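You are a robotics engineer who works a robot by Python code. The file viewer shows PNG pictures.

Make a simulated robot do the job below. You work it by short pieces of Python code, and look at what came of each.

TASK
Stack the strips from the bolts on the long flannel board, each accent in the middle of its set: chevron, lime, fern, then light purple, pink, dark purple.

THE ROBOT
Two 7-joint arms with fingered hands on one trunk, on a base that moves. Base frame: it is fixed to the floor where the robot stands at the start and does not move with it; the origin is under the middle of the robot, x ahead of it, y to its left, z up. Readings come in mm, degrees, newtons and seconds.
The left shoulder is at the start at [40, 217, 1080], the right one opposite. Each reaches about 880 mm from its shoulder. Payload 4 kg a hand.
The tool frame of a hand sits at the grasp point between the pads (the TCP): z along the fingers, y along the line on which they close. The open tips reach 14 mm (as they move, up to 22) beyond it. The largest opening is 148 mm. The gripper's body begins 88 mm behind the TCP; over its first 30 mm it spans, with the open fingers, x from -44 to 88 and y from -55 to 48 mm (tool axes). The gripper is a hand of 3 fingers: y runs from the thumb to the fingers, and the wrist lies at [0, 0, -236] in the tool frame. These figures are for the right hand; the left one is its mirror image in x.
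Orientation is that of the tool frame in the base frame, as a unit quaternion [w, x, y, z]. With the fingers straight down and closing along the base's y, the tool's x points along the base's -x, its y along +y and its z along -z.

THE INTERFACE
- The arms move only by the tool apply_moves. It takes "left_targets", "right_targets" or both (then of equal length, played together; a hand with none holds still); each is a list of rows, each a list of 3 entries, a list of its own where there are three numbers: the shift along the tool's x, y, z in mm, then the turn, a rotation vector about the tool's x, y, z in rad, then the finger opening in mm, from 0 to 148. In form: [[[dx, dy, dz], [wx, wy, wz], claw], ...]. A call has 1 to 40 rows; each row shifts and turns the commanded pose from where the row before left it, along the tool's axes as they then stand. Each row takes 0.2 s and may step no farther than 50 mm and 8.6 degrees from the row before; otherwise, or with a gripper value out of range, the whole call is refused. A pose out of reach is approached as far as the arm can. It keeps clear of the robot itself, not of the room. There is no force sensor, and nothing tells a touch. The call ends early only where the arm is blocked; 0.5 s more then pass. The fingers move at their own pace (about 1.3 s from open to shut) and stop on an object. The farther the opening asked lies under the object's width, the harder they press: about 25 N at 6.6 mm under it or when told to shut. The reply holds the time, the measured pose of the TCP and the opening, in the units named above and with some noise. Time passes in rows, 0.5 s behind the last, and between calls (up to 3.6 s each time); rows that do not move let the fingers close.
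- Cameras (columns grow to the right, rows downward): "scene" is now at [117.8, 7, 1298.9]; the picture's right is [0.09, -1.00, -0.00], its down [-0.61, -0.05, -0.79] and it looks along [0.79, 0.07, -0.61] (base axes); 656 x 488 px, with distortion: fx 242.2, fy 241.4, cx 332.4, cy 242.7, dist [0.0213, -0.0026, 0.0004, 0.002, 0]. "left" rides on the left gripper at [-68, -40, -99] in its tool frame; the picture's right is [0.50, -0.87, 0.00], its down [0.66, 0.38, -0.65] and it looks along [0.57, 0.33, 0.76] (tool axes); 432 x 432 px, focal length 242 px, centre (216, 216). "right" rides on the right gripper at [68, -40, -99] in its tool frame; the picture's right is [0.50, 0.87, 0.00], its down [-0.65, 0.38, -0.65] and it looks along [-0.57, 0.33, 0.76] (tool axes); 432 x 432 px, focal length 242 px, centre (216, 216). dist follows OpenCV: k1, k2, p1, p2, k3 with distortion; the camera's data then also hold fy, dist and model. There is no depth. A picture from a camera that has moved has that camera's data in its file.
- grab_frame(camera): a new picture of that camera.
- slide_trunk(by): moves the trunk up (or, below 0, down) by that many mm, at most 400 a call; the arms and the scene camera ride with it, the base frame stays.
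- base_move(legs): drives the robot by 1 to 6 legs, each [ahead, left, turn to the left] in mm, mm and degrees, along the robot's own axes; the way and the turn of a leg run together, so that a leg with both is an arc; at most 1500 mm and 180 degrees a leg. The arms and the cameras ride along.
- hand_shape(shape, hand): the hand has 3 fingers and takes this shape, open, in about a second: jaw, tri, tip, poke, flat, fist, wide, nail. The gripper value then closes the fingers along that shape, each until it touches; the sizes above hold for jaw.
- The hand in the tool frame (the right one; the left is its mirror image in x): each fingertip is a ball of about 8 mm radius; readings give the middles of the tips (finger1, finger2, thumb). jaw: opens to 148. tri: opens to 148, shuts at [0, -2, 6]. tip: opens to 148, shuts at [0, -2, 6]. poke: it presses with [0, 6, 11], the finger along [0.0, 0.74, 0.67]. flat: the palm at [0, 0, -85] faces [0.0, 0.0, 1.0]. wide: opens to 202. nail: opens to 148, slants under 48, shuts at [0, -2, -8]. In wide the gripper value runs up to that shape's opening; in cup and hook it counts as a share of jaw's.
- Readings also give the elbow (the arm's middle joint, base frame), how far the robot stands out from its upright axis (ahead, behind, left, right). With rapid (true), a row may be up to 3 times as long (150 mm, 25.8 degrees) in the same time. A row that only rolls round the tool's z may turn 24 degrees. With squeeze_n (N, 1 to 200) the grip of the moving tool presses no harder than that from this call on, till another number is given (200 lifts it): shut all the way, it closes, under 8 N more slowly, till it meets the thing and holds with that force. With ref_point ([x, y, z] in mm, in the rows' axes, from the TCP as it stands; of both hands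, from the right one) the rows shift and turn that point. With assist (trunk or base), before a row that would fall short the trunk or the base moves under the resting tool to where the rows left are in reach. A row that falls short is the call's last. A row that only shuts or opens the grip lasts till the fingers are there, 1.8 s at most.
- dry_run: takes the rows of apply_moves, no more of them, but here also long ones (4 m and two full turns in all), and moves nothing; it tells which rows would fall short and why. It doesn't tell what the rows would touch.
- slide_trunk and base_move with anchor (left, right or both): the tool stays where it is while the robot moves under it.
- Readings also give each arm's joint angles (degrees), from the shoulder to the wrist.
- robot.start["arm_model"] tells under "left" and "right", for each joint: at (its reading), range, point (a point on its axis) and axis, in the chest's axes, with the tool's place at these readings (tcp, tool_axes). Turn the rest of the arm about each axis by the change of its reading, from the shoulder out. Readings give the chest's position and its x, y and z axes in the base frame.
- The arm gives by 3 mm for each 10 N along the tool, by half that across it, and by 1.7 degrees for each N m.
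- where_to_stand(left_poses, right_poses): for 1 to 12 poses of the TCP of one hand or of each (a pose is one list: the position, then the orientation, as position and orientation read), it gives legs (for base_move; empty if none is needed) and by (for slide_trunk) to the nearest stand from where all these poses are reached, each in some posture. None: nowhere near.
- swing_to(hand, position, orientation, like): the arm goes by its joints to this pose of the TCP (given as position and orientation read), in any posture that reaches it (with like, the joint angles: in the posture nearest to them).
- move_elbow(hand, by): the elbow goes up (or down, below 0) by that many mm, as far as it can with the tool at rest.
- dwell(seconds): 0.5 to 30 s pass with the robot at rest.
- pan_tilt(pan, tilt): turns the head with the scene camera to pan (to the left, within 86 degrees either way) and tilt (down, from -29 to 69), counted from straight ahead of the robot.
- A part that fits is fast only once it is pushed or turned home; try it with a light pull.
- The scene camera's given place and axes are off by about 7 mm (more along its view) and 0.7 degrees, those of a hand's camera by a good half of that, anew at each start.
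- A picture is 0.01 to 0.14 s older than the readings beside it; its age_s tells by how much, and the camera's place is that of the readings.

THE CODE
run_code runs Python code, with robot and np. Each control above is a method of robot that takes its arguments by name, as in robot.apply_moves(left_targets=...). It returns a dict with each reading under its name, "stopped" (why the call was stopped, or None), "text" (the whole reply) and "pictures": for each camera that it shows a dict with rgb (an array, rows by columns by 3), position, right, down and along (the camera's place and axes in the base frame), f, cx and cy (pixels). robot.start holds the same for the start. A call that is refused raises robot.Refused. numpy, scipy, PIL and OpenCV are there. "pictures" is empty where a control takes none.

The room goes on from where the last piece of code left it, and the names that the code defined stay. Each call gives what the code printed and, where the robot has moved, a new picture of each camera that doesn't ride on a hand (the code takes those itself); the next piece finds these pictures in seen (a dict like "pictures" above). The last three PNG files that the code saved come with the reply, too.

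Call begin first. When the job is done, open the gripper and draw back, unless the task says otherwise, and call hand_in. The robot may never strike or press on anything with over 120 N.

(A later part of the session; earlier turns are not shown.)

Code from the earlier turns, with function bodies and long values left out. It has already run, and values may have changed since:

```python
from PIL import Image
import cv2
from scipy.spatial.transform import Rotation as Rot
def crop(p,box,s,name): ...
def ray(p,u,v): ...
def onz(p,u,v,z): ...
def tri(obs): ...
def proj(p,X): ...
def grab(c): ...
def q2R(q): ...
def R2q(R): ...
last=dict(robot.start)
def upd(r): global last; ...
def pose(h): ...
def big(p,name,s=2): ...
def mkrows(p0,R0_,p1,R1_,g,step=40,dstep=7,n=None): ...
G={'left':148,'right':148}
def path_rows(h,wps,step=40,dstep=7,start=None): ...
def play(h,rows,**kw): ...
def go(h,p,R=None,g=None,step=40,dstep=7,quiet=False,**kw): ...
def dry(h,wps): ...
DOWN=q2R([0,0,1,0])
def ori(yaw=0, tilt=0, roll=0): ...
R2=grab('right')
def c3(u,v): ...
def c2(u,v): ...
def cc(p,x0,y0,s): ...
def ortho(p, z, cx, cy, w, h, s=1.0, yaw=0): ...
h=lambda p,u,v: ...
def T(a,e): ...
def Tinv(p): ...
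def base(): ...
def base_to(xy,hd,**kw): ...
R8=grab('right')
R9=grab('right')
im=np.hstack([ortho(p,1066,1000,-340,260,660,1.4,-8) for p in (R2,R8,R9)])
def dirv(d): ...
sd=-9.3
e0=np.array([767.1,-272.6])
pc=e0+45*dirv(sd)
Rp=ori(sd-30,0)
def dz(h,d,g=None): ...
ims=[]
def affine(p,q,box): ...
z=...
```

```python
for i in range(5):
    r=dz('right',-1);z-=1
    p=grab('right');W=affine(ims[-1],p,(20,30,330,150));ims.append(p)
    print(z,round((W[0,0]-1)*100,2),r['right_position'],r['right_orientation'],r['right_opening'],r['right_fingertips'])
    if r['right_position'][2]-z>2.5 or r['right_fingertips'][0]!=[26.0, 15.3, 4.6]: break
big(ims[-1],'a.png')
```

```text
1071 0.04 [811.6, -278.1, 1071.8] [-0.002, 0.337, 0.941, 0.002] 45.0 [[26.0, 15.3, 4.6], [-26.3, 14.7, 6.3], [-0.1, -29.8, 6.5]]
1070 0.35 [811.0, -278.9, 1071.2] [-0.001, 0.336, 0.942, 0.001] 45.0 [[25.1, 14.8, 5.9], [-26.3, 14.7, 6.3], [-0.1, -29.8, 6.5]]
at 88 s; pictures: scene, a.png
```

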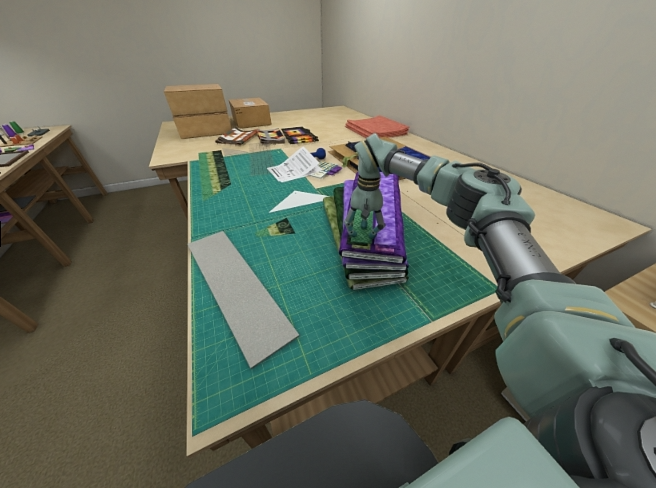

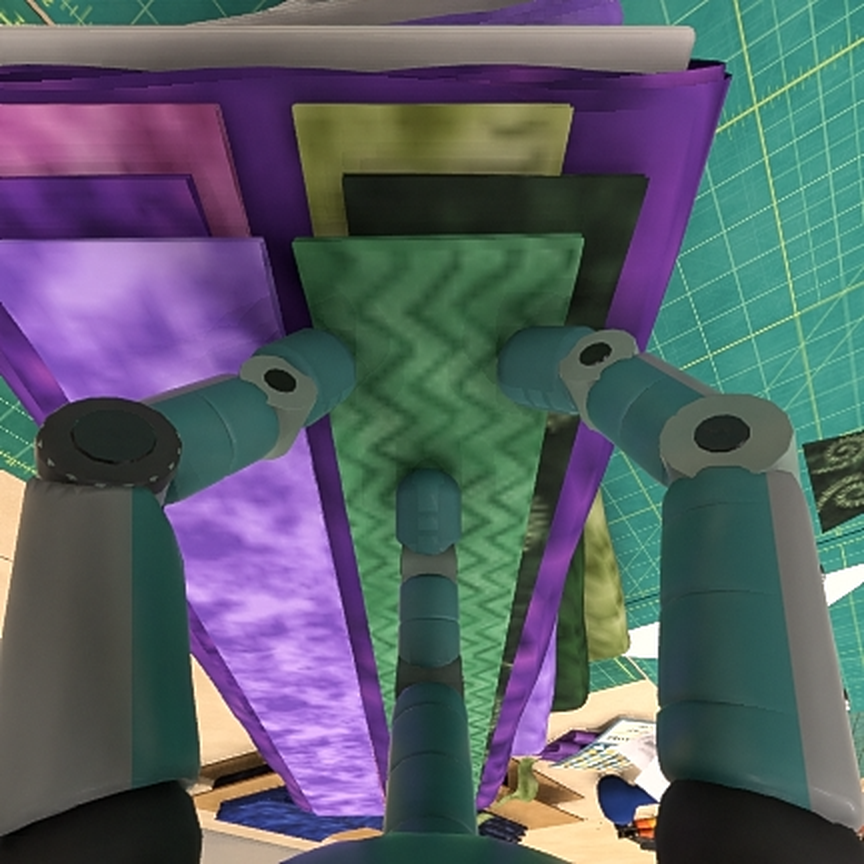

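```python
r=dz('right',-1);z-=1
out=[]
for g in [36,28,20]:
    r=play('right',[[[0,0,0],[0,0,0],g]])
    p=grab('right');out.append(p['rgb'])
    print(g,r['right_position'],r['right_opening'],r['right_fingertips'])
def sheet(lst,name,box=None,s=2,cols=2):
    l=[Image.fromarray(x['rgb'] if isinstance(x,dict) else x) for x in lst]
    if box: l=[i.crop(box) for i in l]
    w,h_=int(l[0].width*s),int(l[0].height*s)
    rows=(len(l)+cols-1)//cols
    S=Image.new('RGB',(w*cols,h_*rows))
    for k,i in enumerate(l): S.paste(i.resize((w,h_),Image.LANCZOS),((k%cols)*w,(k//cols)*h_))
    S.save(name)
sheet([ims[-1]]+out,'a.png',(100,30,340,300),2.4)
```

```text
36 [811.1, -278.7, 1069.0] 17.2 [[9.7, 4.7, 0.8], [-8.8, 3.9, 1.2], [1.1, -12.8, 2.5]]
28 [810.7, -278.5, 1070.4] 29.1 [[15.6, 9.4, 3.8], [-16.4, 9.3, 4.2], [-0.4, -18.2, 4.4]]
20 [810.6, -278.5, 1070.8] 18.5 [[6.1, 2.5, 1.3], [-8.8, 3.7, 0.6], [-0.5, -10.4, 2.4]]
at 92 s; pictures: scene, a.png
```

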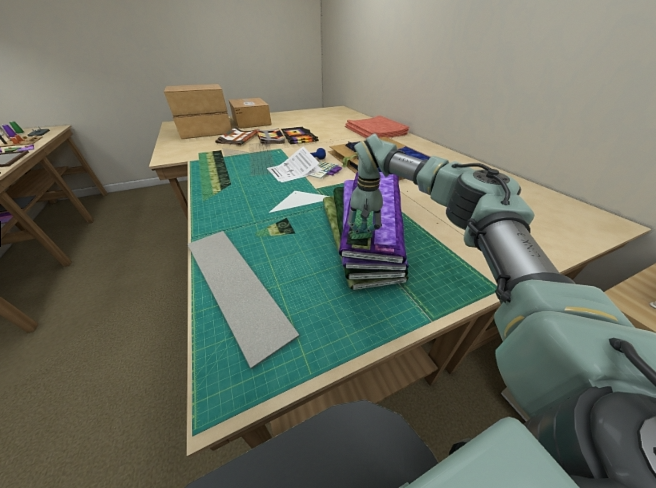

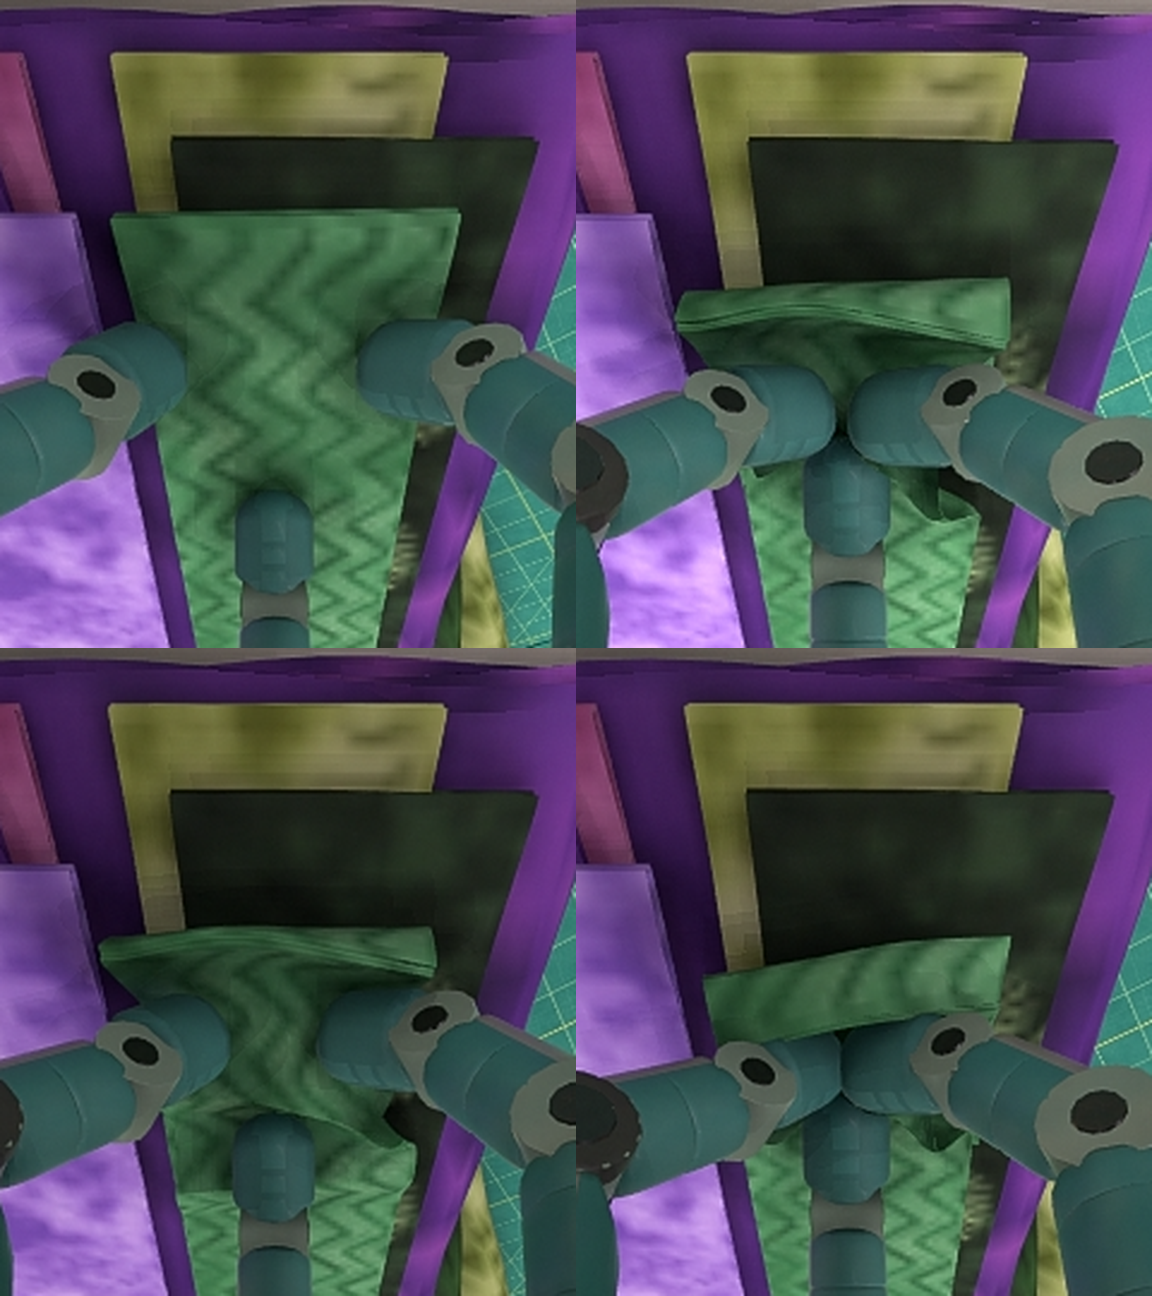

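```python
r=play('right',[[[0,0,0],[0,0,0],0]]);print(r['right_position'],r['right_opening'],r['right_fingertips'])
a=grab('right')
r=play('right',[[[0,0,-5],[0,0,0],0]]*6);print(r['right_position'],r['right_opening'],r['right_fingertips'])
b=grab('right')
sheet([a,b],'a.png',(60,30,380,350),2)
s=grab('scene');crop(s,(310,160,430,300),6,'b.png')
```

```text
[810.4, -278.9, 1070.9] 13.0 [[6.9, 1.2, 0.9], [-8.0, 4.1, 1.8], [0.5, -9.6, 4.0]]
[811.8, -278.9, 1101.6] 13.0 [[6.3, 0.5, 1.1], [-8.0, 4.1, 1.8], [0.5, -9.6, 4.0]]
at 96 s; pictures: scene, a.png, b.png
```

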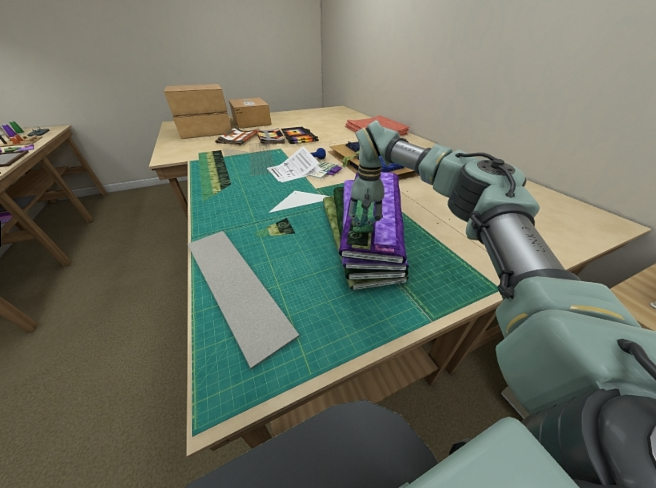

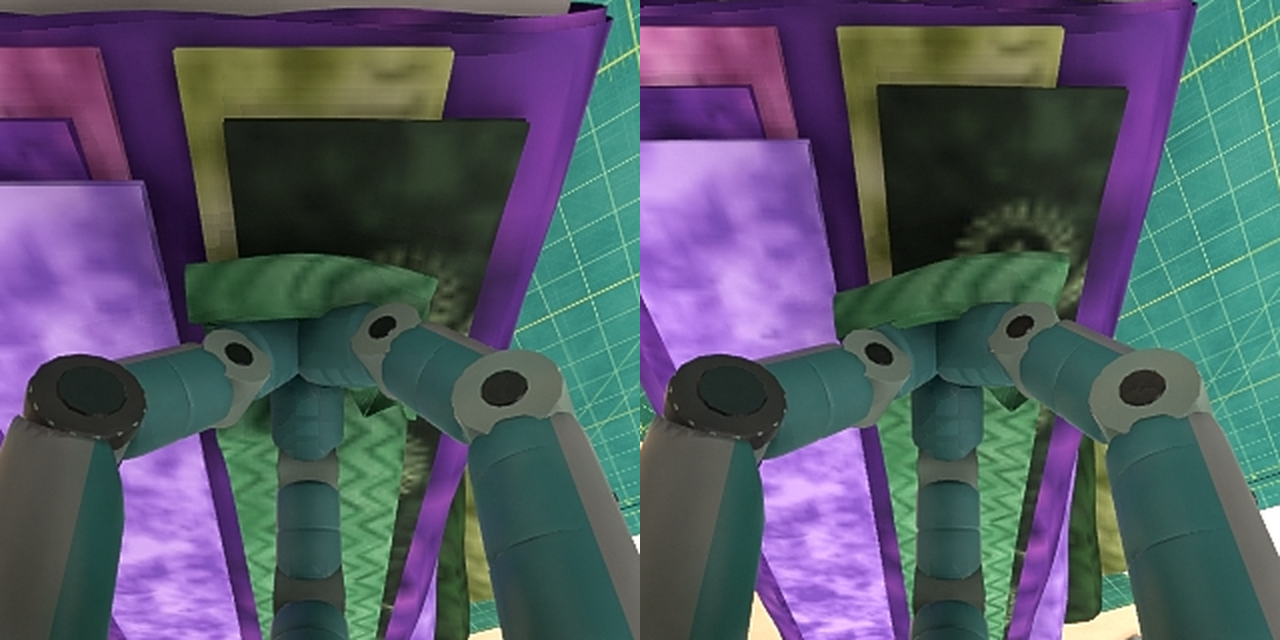

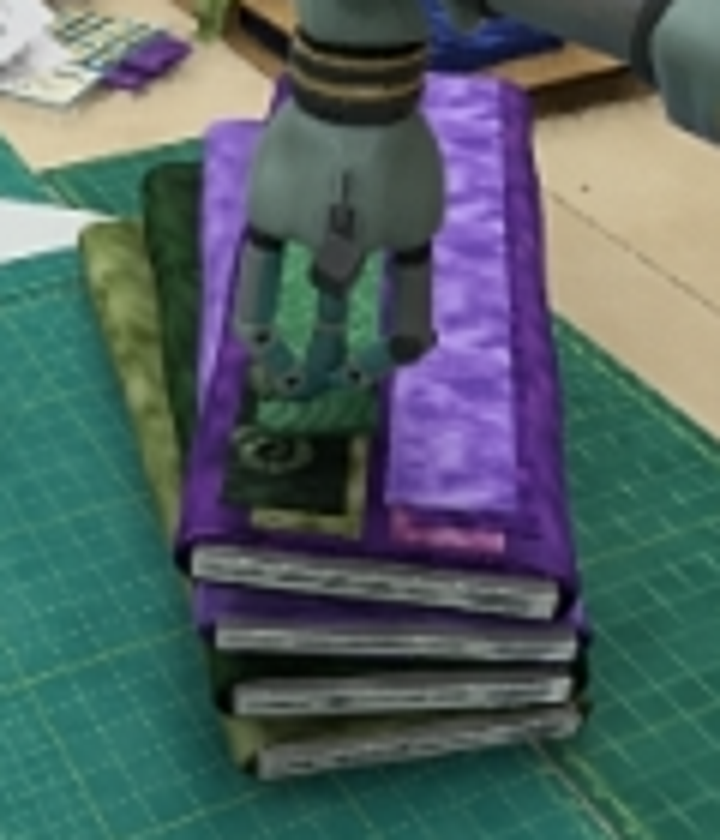

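```python
def O(d,tilt=0,h='right'):
    return Rot.from_euler('z',d,degrees=True)*Rot.from_euler('y',-tilt,degrees=True)*Rot.from_euler('z',-30 if h=='right' else -150,degrees=True)*DOWN
def S(a,zz): return [*(e0+a*dirv(sd)),zz]
wps=[(S(70,1180),O(sd,10)),(S(130,1300),O(sd,35)),(S(170,1420),O(sd,55)),(S(170,1545),O(sd,70))]
dry('right',wps)
r=play('right',path_rows('right',wps[:2],step=15,dstep=4));print(r['right_position'],r['right_opening'])
a=grab('right');big(a,'a.png')
```

```text
every row is in reach
right fingertips at the last pose, as now bent (base frame): [[933.0, -297.0, 1536.0], [939.0, -299.0, 1550.0], [935.0, -307.0, 1537.0]]
[894.6, -291.8, 1298.1] 12.1
at 103 s; pictures: scene, a.png
```

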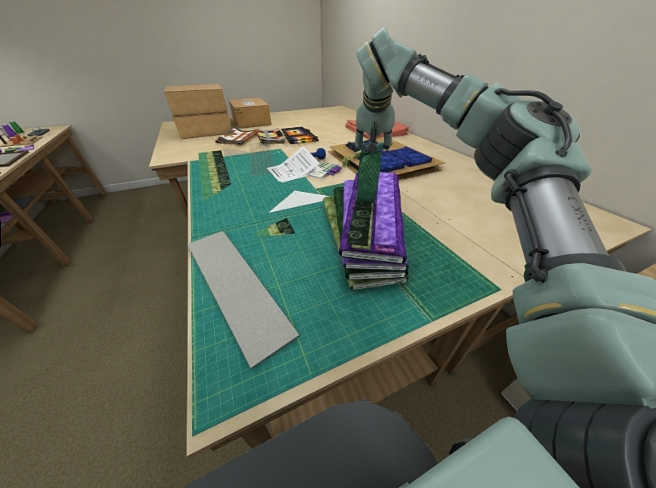

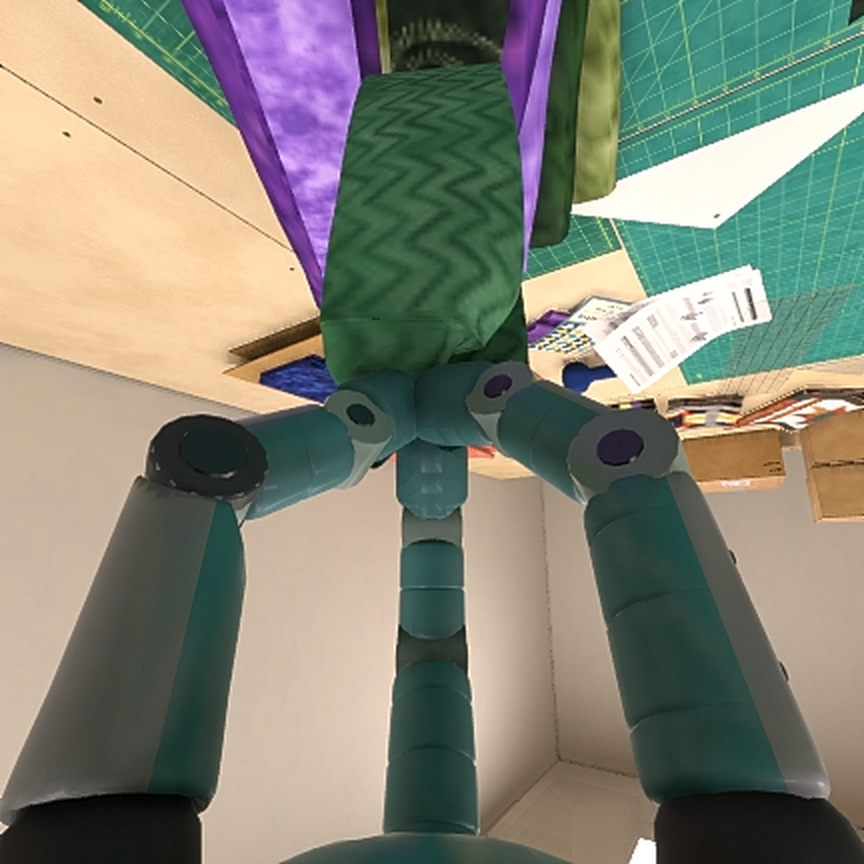

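```python
wl=[([400,200,1280],O(-30,0,'left')),([520,120,1280],O(-40,35,'left'))]
dry('left',wl)
r=play('left',path_rows('left',wl));print(r['left_position'],r['left_joint angles'])
a=grab('left')
r=play('right',path_rows('right',wps[2:],step=15,dstep=4));print(r['right_position'],r['right_opening'])
b=grab('left');c=grab('right')
sheet([a,b],'a.png',None,1.5);big(c,'b.png')
```

```text
every row is in reach
left fingertips at the last pose, as now bent (base frame): [[451.0, 83.0, 1251.0], [574.0, 73.0, 1321.0], [543.0, 192.0, 1251.0]]
[520.2, 117.5, 1277.5] [98.8, 42.9, -69.2, 104.6, -105.4, 94.4, 93.0]
[934.8, -300.2, 1545.7] 12.0
at 118 s; pictures: scene, a.png, b.png
```

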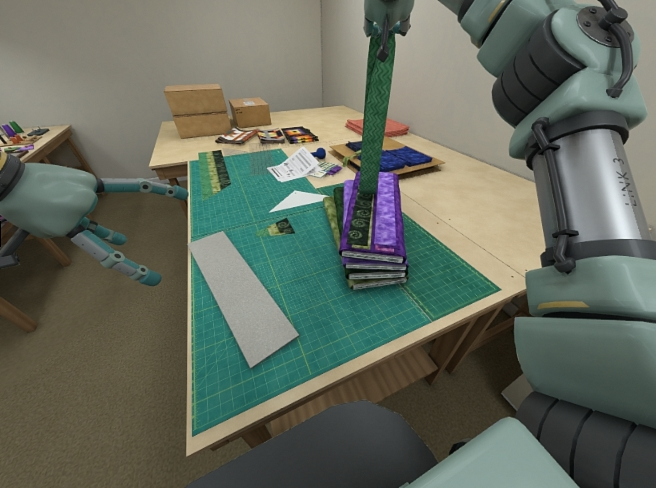

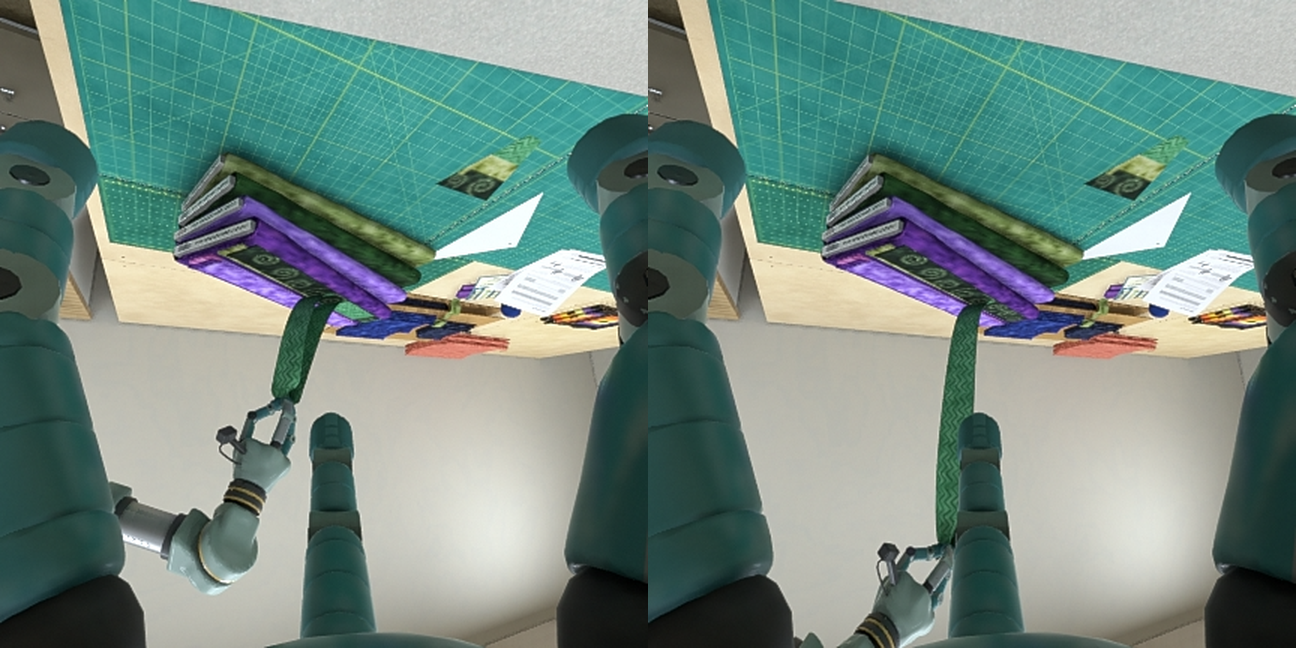

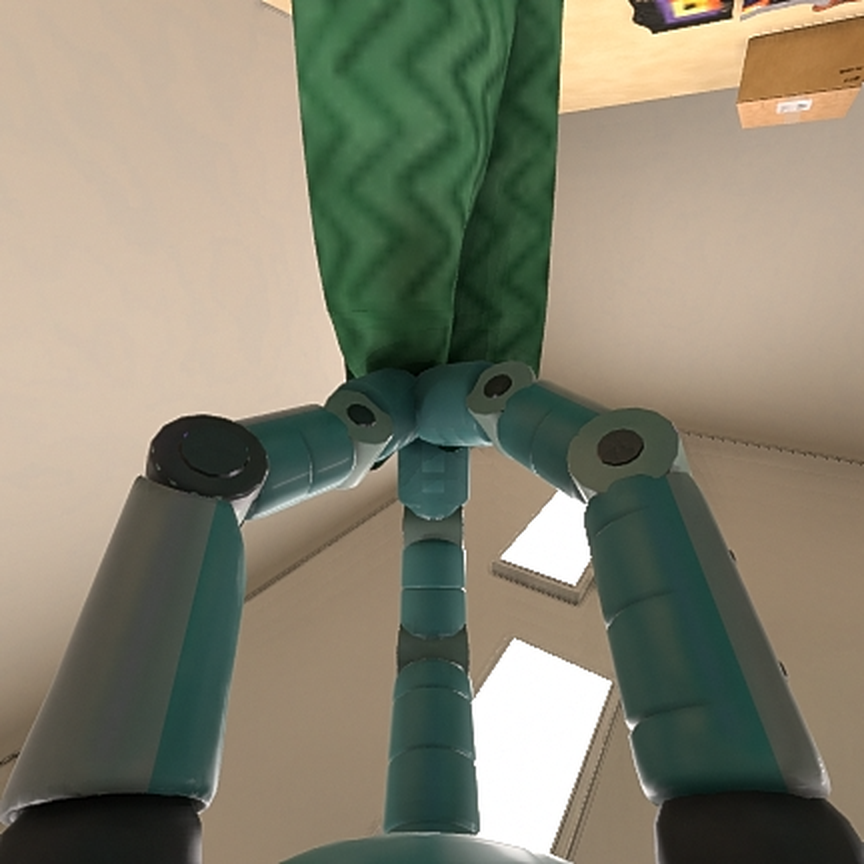

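```python
def cropr(p,box,s,name=None,rot=0):
    im=Image.fromarray(p['rgb']).crop(box)
    im=im.resize((int(im.width*s),int(im.height*s)),Image.BICUBIC).rotate(rot,expand=True)
    if name: im.save(name)
    return im
cropr(a,(130,170,270,320),6,'a.png',180)
cropr(b,(130,170,270,400),4,'b.png',180)
s=grab('scene');cropr(s,(320,0,430,260),4,'c.png')
```

```text
at 122 s; pictures: a.png, b.png, c.png
```

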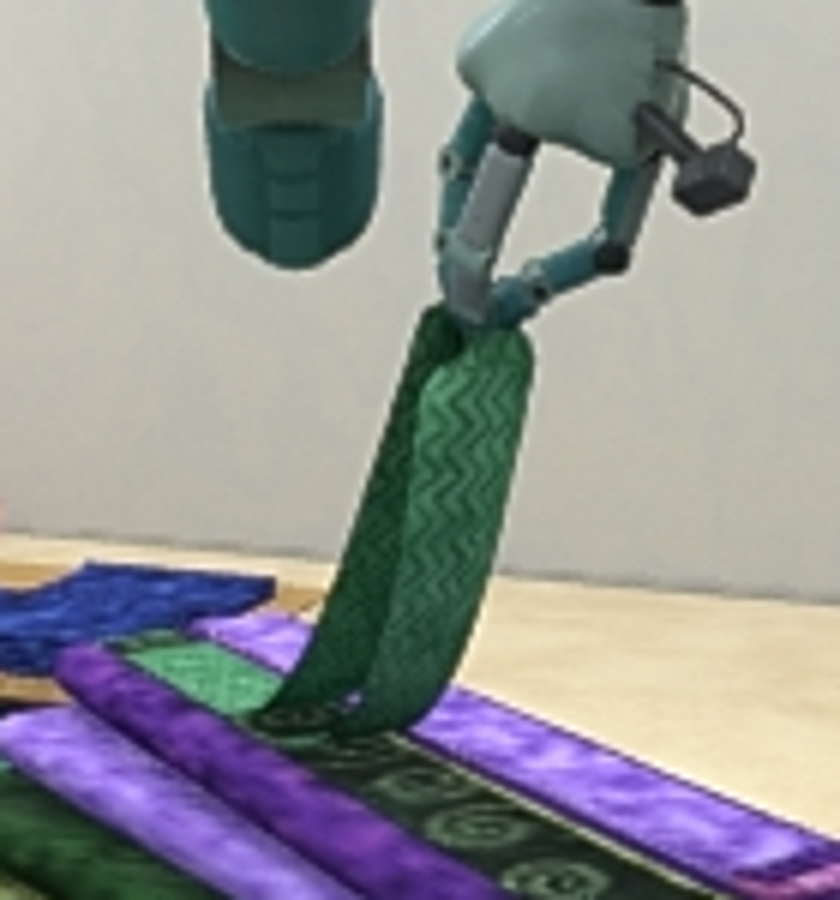

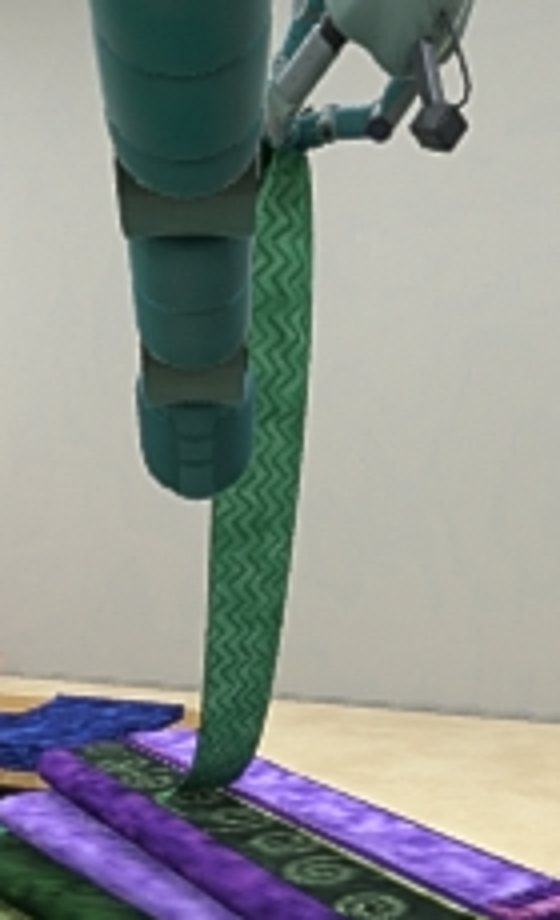

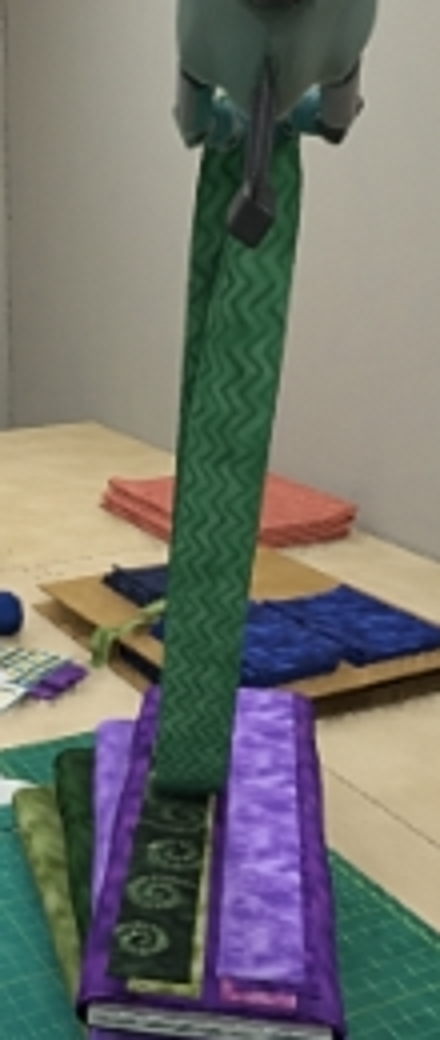

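```python
go('left',[520,120,1280],O(-25,40,'left'))
w=[(S(160,1600),O(sd,80)),(S(130,1650),O(sd,85))]
dry('right',w)
r=play('right',path_rows('right',w,step=12,dstep=4));print(r['right_position'],r['right_opening'],r['right_joint angles'])
upd(robot.dwell(seconds=2))
b=grab('left');cropr(b,(0,0,432,432),2,'a.png',180)
```

```text
left at [ 520.2  120.2 1281.2] err [0.2 0.2 1.2] ang 0.3 open 147.6
every row is in reach
right fingertips at the last pose, as now bent (base frame): [[896.0, -291.0, 1645.0], [899.0, -293.0, 1660.0], [897.0, -301.0, 1647.0]]
[894.0, -293.2, 1650.7] 12.1 [134.1, 33.4, -98.8, 60.8, -160.9, 85.4, 150.5]
at 131 s; pictures: scene, a.png
```

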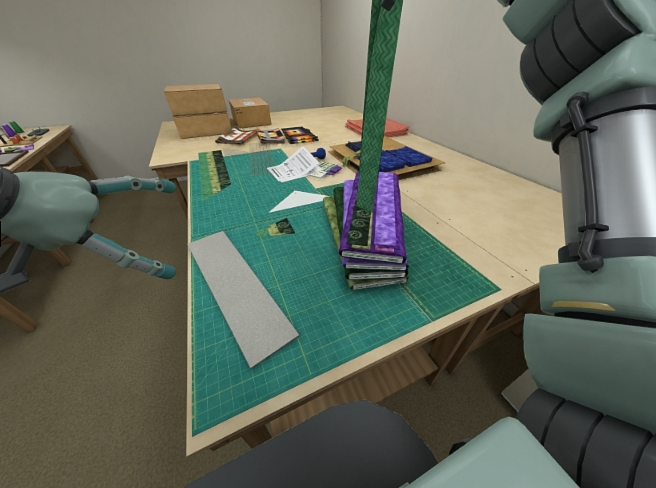

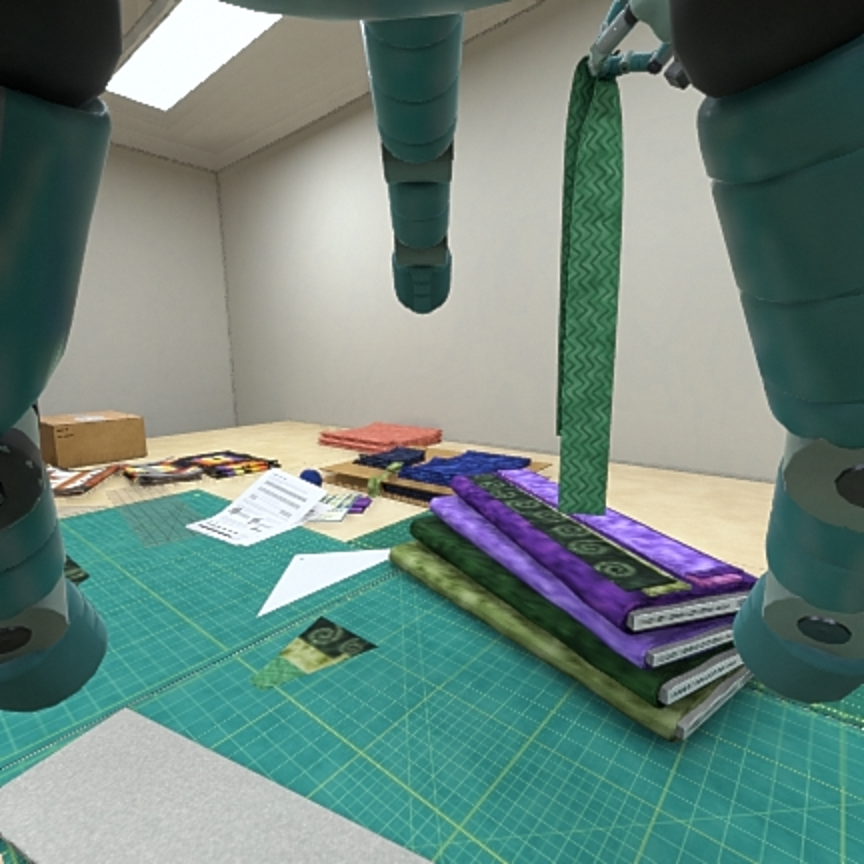

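```python
def rel(x,y,z):
    b=base();c,s=np.cos(np.radians(b[2])),np.sin(np.radians(b[2]))
    return [b[0]+c*x-s*y,b[1]+s*x+c*y,z]
go('left',rel(430,280,1300),O(base()[2]-20,30,'left'))
w=[([800,-150,1640],O(15,75)),(rel(620,-50,1560),O(base()[2]+20,65))]
dry('right',w)
r=play('right',path_rows('right',w,step=15,dstep=4));print(r['right_position'],r['right_opening'],r['right_joint angles'])
upd(robot.pan_tilt(pan=0,tilt=35))
```

```text
left at [ 365.9  240.  1300.2] err [-2.7 -1.7  0.2] ang 0.3 open 147.6
every row is in reach
right fingertips at the last pose, as now bent (base frame): [[678.0, 21.0, 1553.0], [684.0, 26.0, 1566.0], [686.0, 16.0, 1554.0]]
[680.9, 21.2, 1558.1] 11.7 [127.6, 24.1, -79.2, 81.9, -127.7, 84.6, 141.2]
at 145 s; pictures: scene
```

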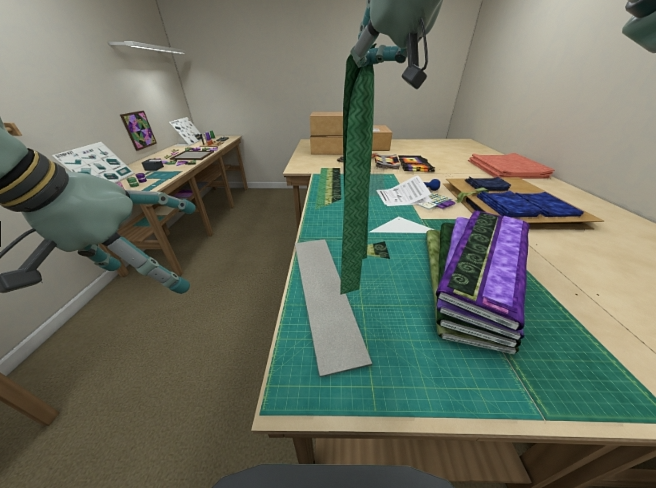

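```python
def legs_to(pts_,hd_final):
    b=base();c,s=np.cos(np.radians(b[2])),np.sin(np.radians(b[2]));cur=b[:2];legs=[]
    for q in pts_:
        d=np.array(q)-cur;legs.append([float(c*d[0]+s*d[1]),float(-s*d[0]+c*d[1]),0.]);cur=np.array(q)
    if abs(hd_final-b[2])>0.5: legs.append([0,0,float(hd_final-b[2])])
    return legs
r=upd(robot.base_move(legs=legs_to([T(-325,-335),T(50,-335)],0)));print(r['text']);print(Tinv(base()))
```

```text
time_s: 156.0
left_position: [651.0, 702.8, 1299.4]
left_orientation: [0.112, 0.962, 0.081, 0.235]
left_opening: 147.6
left_shape: jaw
left_fingertips: [[-71.1, 41.2, 5.5], [70.6, 40.4, 5.4], [0.2, -81.8, 6.3]]
left_joint angles: [110.5, 65.9, -68.8, 126.1, -118.4, 115.8, 125.2]
left_elbow: [425.6, 961.5, 1374.7]
right_position: [842.7, 370.0, 1559.5]
right_orientation: [0.489, 0.078, 0.839, 0.223]
right_opening: 11.8
right_shape: jaw
right_fingertips: [[6.4, -2.4, 1.1], [-5.6, 7.1, 3.0], [0.4, -7.4, 2.7]]
right_joint angles: [127.7, 24.1, -79.2, 81.8, -127.5, 84.7, 140.9]
right_elbow: [528.0, 82.6, 1514.8]
trunk travel left (down, up): [-470.0, 36.0]
robot x, y, heading: [221.2, 425.1, -0.5]
stands out: [639.0, 276.0, 613.0, 409.0]
chest position: [227.2, 429.0, 1299.6]
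chest axes: [[0.9999, -0.0126, -0.0037], [0.0126, 0.9999, -0.0017], [0.0037, 0.0017, 1.0]]
head pan, tilt: [0.0, 35.0]
[  53.1 -335.3]
at 156 s; pictures: scene
```

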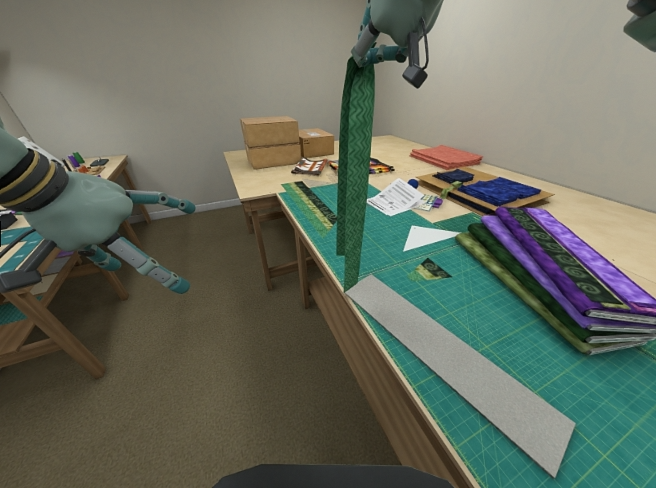

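```python
BD=38.2;BN=np.array([516.3,-37.0]);bu=dirv(BD);bv=dirv(BD+90)
def B(a,l,zz): return [*(BN+a*bu+l*bv),zz]
def Binv(p): d=np.array(p[:2])-BN; return np.array([d@bu,d@bv,p[2]])
wl=[([660,620,1200],O(-50,25,'left')),([680,560,1150],O(-68,20,'left'))]
dry('left',wl)
r=play('left',path_rows('left',wl));print(r['left_position'],r['left_joint angles'])
upd(robot.hand_shape(shape='wide',hand='left'));G['left']=202
upd(robot.pan_tilt(pan=-28,tilt=42))
w=[(B(570,0,1490),O(BD,65)),(B(500,0,1400),O(BD,60)),(B(300,0,1170),O(BD,35)),(B(100,0,950),O(BD,5)),(B(80,0,920),O(BD,0))]
dry('right',w)
go('right',*w[0],step=12,dstep=3)
upd(robot.dwell(seconds=3))
b=grab('left');cropr(b,(0,0,432,432),2,'a.png',180)
s=grab('scene');big(s,'b.png')
```

```text
every row is in reach
left fingertips at the last pose, as now bent (base frame): [[601.0, 565.0, 1131.0], [710.0, 484.0, 1172.0], [733.0, 618.0, 1131.0]]
[679.7, 557.3, 1150.0] [91.8, 46.3, -77.5, 118.6, -114.5, 98.4, 95.5]
every row is in reach
right fingertips at the last pose, as now bent (base frame): [[574.0, 9.0, 918.0], [585.0, 20.0, 916.0], [582.0, 4.0, 916.0]]
right at [ 964.3  315.7 1489.5] err [ 0.1  0.2 -0.5] ang 0.3 open 11.7
at 171 s; pictures: scene, a.png, b.png
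```

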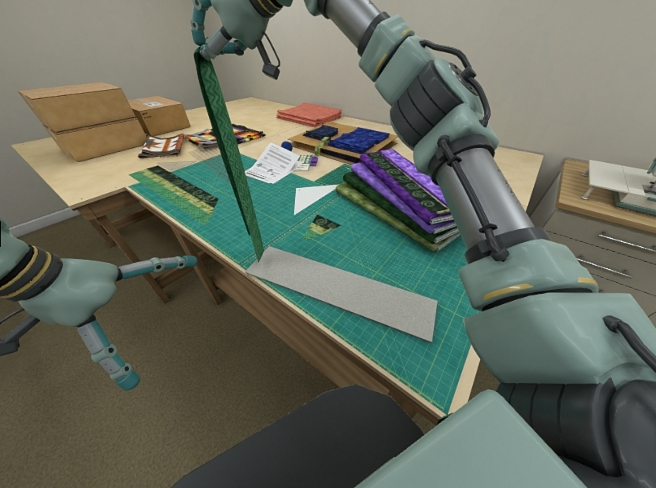

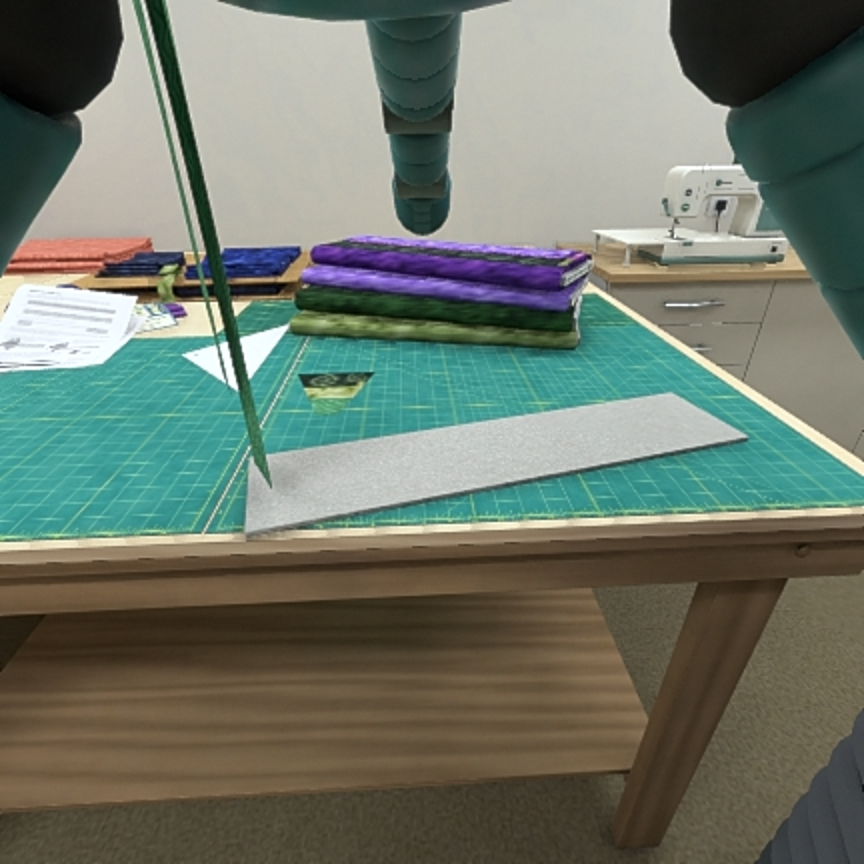

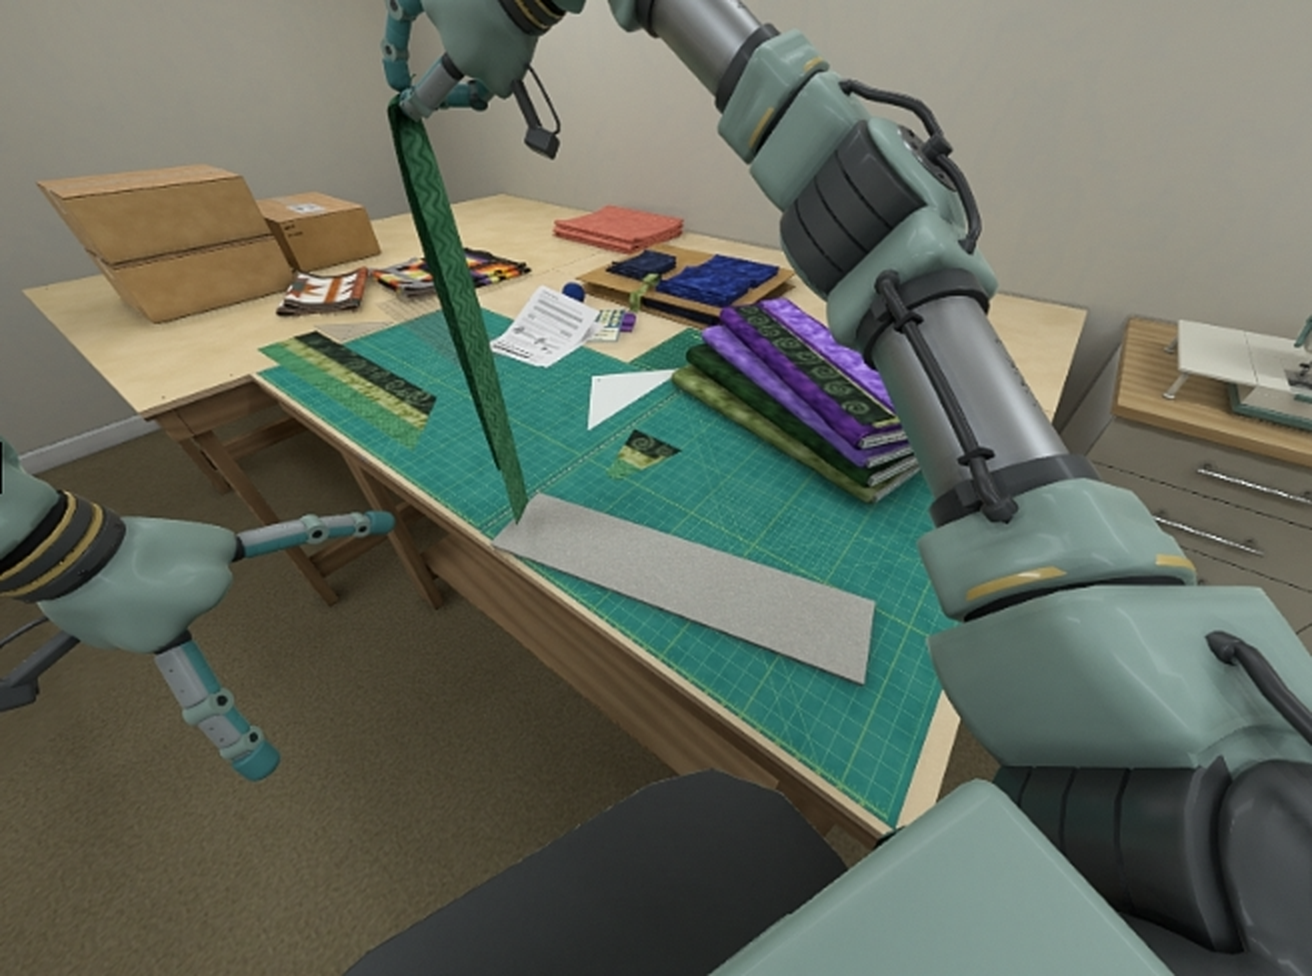

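```python
hl=lambda p,U,V:(p,431-((U+.5)/2-.5),431-((V+.5)/2-.5))
for n,(U,V),(u,v) in [('farL',(246,534),(494,545)),('farR',(249,456),(539,492)),('nearR',(671,392),(874,601)),('nearL',(748,436),(864,682)),('botL',(272,489),(518,524)),('botR',(252,457),(527,503))]:
    X,e=tri([hl(b,U,V),h(s,u,v)]);print(n,Binv(X),e,Binv(onz(*hl(b,U,V),907)),Binv(onz(*h(s,u,v),907)))
cropr(b,(260,160,340,260),8,'a.png',180);cropr(s,(230,220,290,290),10,'b.png')
```

```text
farL [598.6  55.9 880.7] [4.2, 4.2] [595.6  82.9 907. ] [573.9  75.8 907. ]
farR [597.  -78.6 892. ] [5.2, 5.2] [597.4 -61.4 907. ] [579.4 -60.9 907. ]
nearR [ -5.2 -57.8 910.1] [3.2, 3.2] [-12.1 -68.4 907. ] [ -6.8 -56.7 907. ]
nearL [ -5.8  77.8 911.1] [1.1, 1.1] [-13.3  71.1 907. ] [ -6.9  76.4 907. ]
botL [569.8  18.1 906.1] [2.6, 2.6] [571.4  15.5 907. ] [566.3  21.2 907. ]
botR [585.5 -29.  916. ] [8.6, 8.6] [593.8 -58.  907. ] [582.5 -28.  907. ]
at 171 s; pictures: a.png, b.png
```

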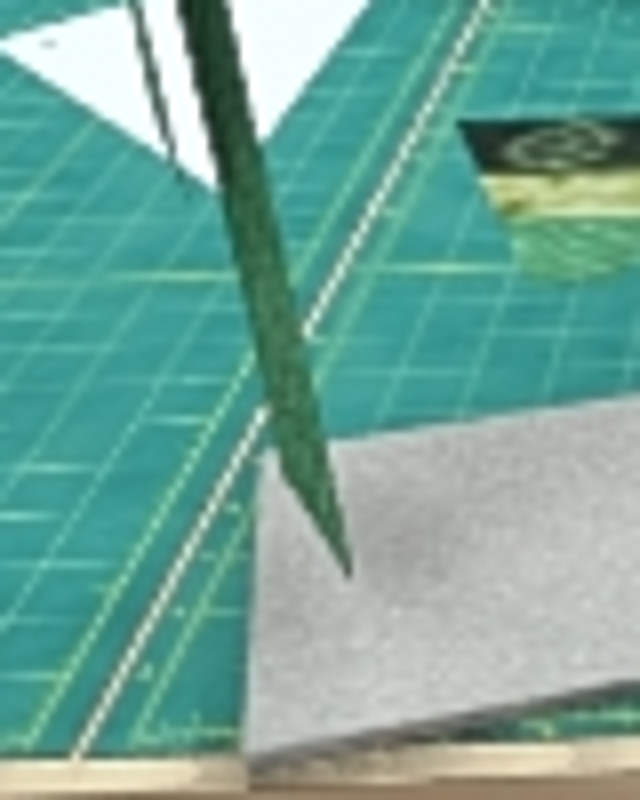

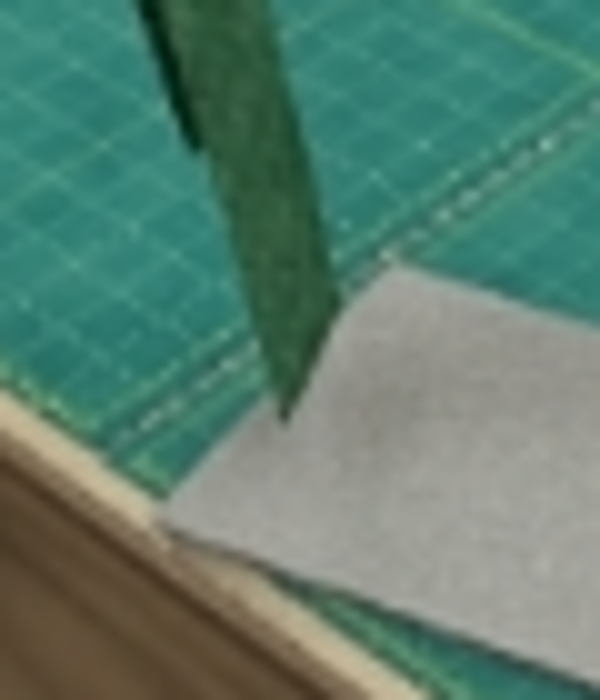

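```python
fr=[]
def snap(): 
    p=grab('left');fr.append(p);return p
def sheetr(lst,name,box=None,s=2,cols=2):
    sheet([np.ascontiguousarray(p['rgb'][::-1,::-1]) for p in lst],name,box,s,cols)
LAT=3
for a_,z_,t_ in [(570,1468,64),(550,1440,63),(535,1415,62),(545,1385,60)]:
    go('right',B(a_,LAT,z_),O(BD,t_),step=5,dstep=2);snap()
sheetr(fr,'a.png',(70,130,270,290),3)
```

```text
right at [ 963.2  319.  1467.1] err [ 0.8  1.1 -0.9] ang 0.3 open 11.7
right at [ 945.6  304.9 1440.8] err [-1.1 -0.6  0.8] ang 0.4 open 11.7
right at [ 935.1  294.8 1414.8] err [ 0.2 -1.4 -0.2] ang 0.1 open 11.7
right at [ 943.2  303.9 1384.5] err [ 0.5  1.5 -0.5] ang 0.1 open 11.7
at 181 s; pictures: scene, a.png
```

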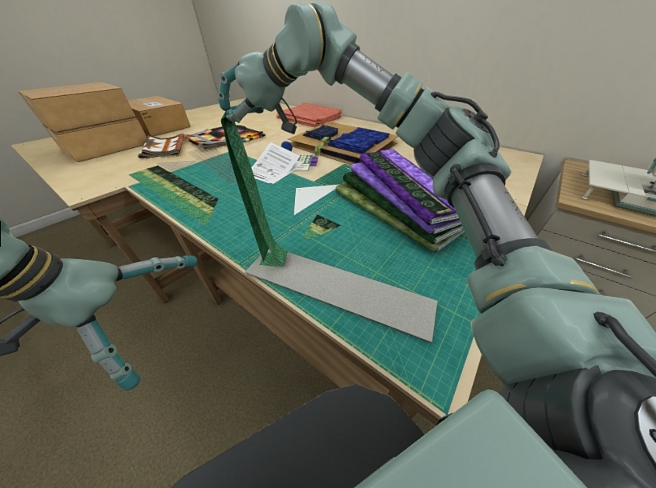

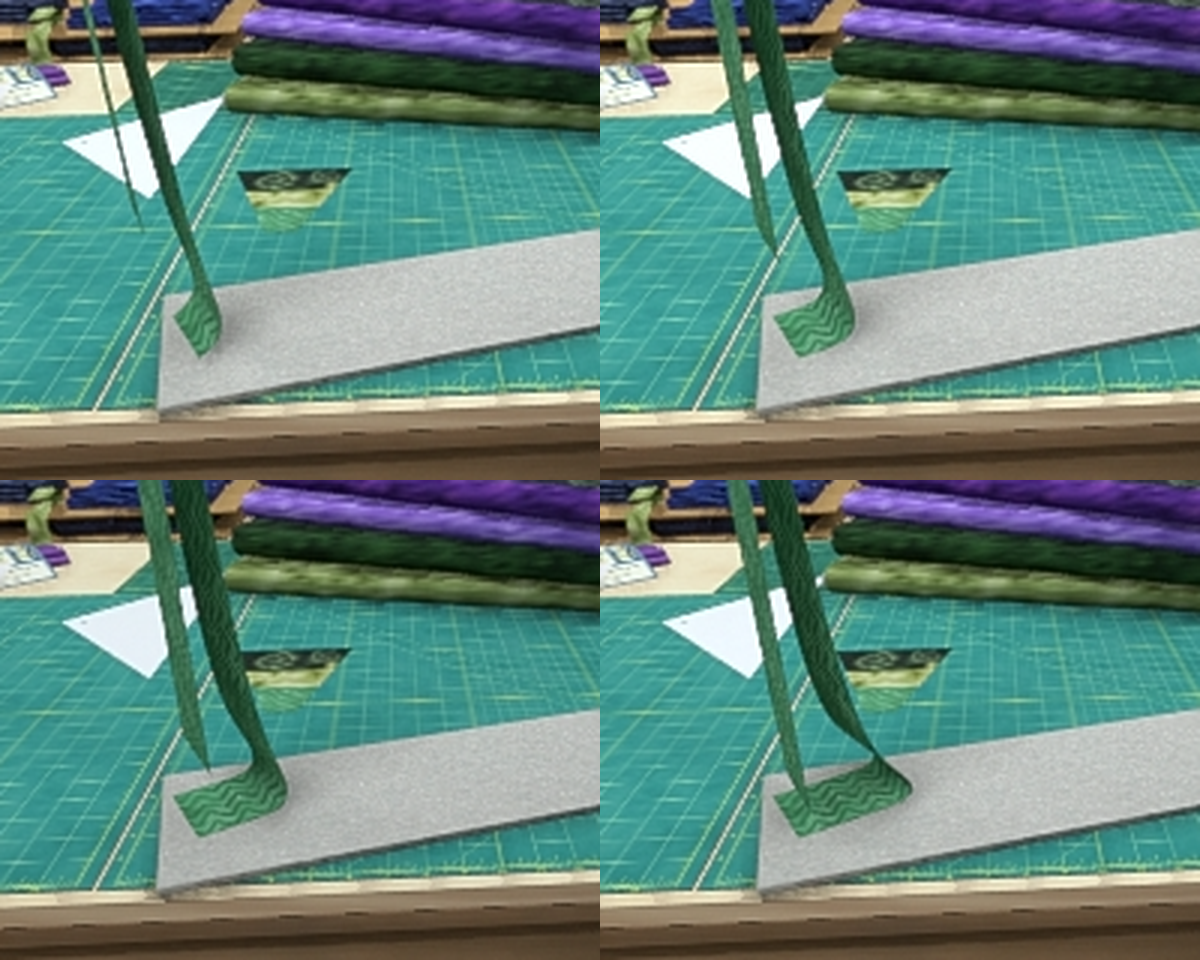

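```python
def bview(ps,name='a.png',zz=907,s_=1.3,a0=300,ln=720,w=260):
    c=B(a0,0,0)
    im=np.hstack([ortho(p,zz,c[0],c[1],w,ln,s_,BD) for p in ps]);Image.fromarray(im).save(name)
s=grab('scene')
bview([fr[0],fr[1],fr[2],fr[3],s],a0=520,ln=300,w=200,s_=1.4)
```

```text
at 185 s; pictures: a.png
```

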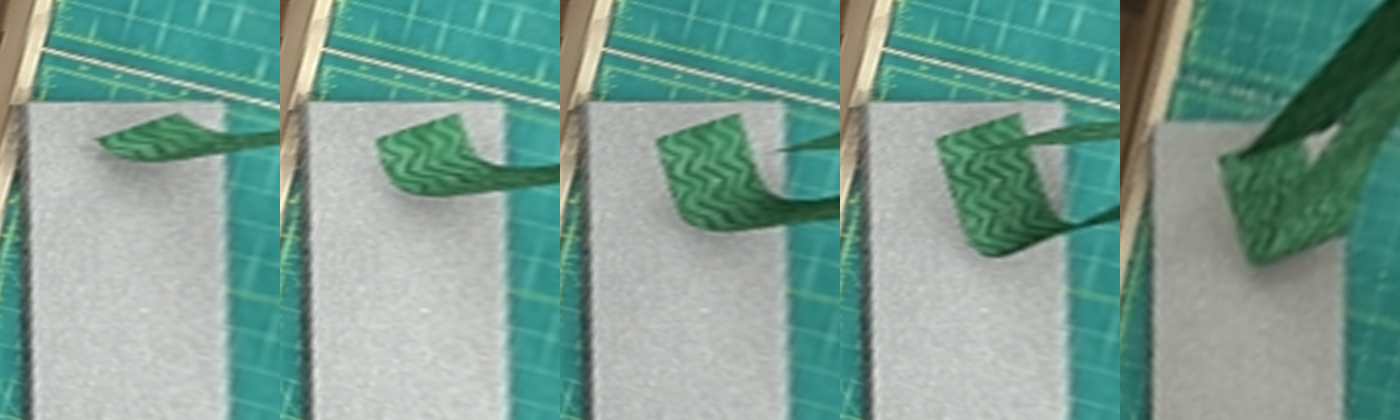

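```python
fr=[]
go('right',B(560,LAT,1440),O(BD,62),step=8,dstep=2)
go('right',B(585,LAT,1490),O(BD,65),step=8,dstep=2)
go('right',B(590,LAT,1490),O(BD-15,65),step=8,dstep=2)
upd(robot.dwell(seconds=3));snap()
for a_,z_,t_ in [(588,1470,64),(560,1450,63),(500,1440,62)]:
    go('right',B(a_,LAT,z_),O(BD-15,t_),step=5,dstep=2);snap()
s=grab('scene')
sheetr(fr,'b.png',(70,130,270,290),3)
bview(fr+[s],a0=520,ln=300,w=200,s_=1.4)
```

```text
right at [ 953.   311.3 1441.3] err [-1.5 -0.4  1.3] ang 0.2 open 11.6
right at [ 974.7  327.6 1488.2] err [ 0.5  0.5 -1.8] ang 0.2 open 11.6
right at [ 978.1  330.9 1491.8] err [-0.   0.7  1.8] ang 0.4 open 11.6
right at [ 976.8  328.1 1469.9] err [ 0.3 -0.9 -0.1] ang 0.4 open 11.6
right at [ 953.7  311.7 1450.7] err [-0.8  0.   0.7] ang 0.3 open 11.6
right at [ 906.7  275.2 1440.4] err [-0.7  0.6  0.4] ang 0.2 open 11.6
at 204 s; pictures: scene, b.png, a.png
```

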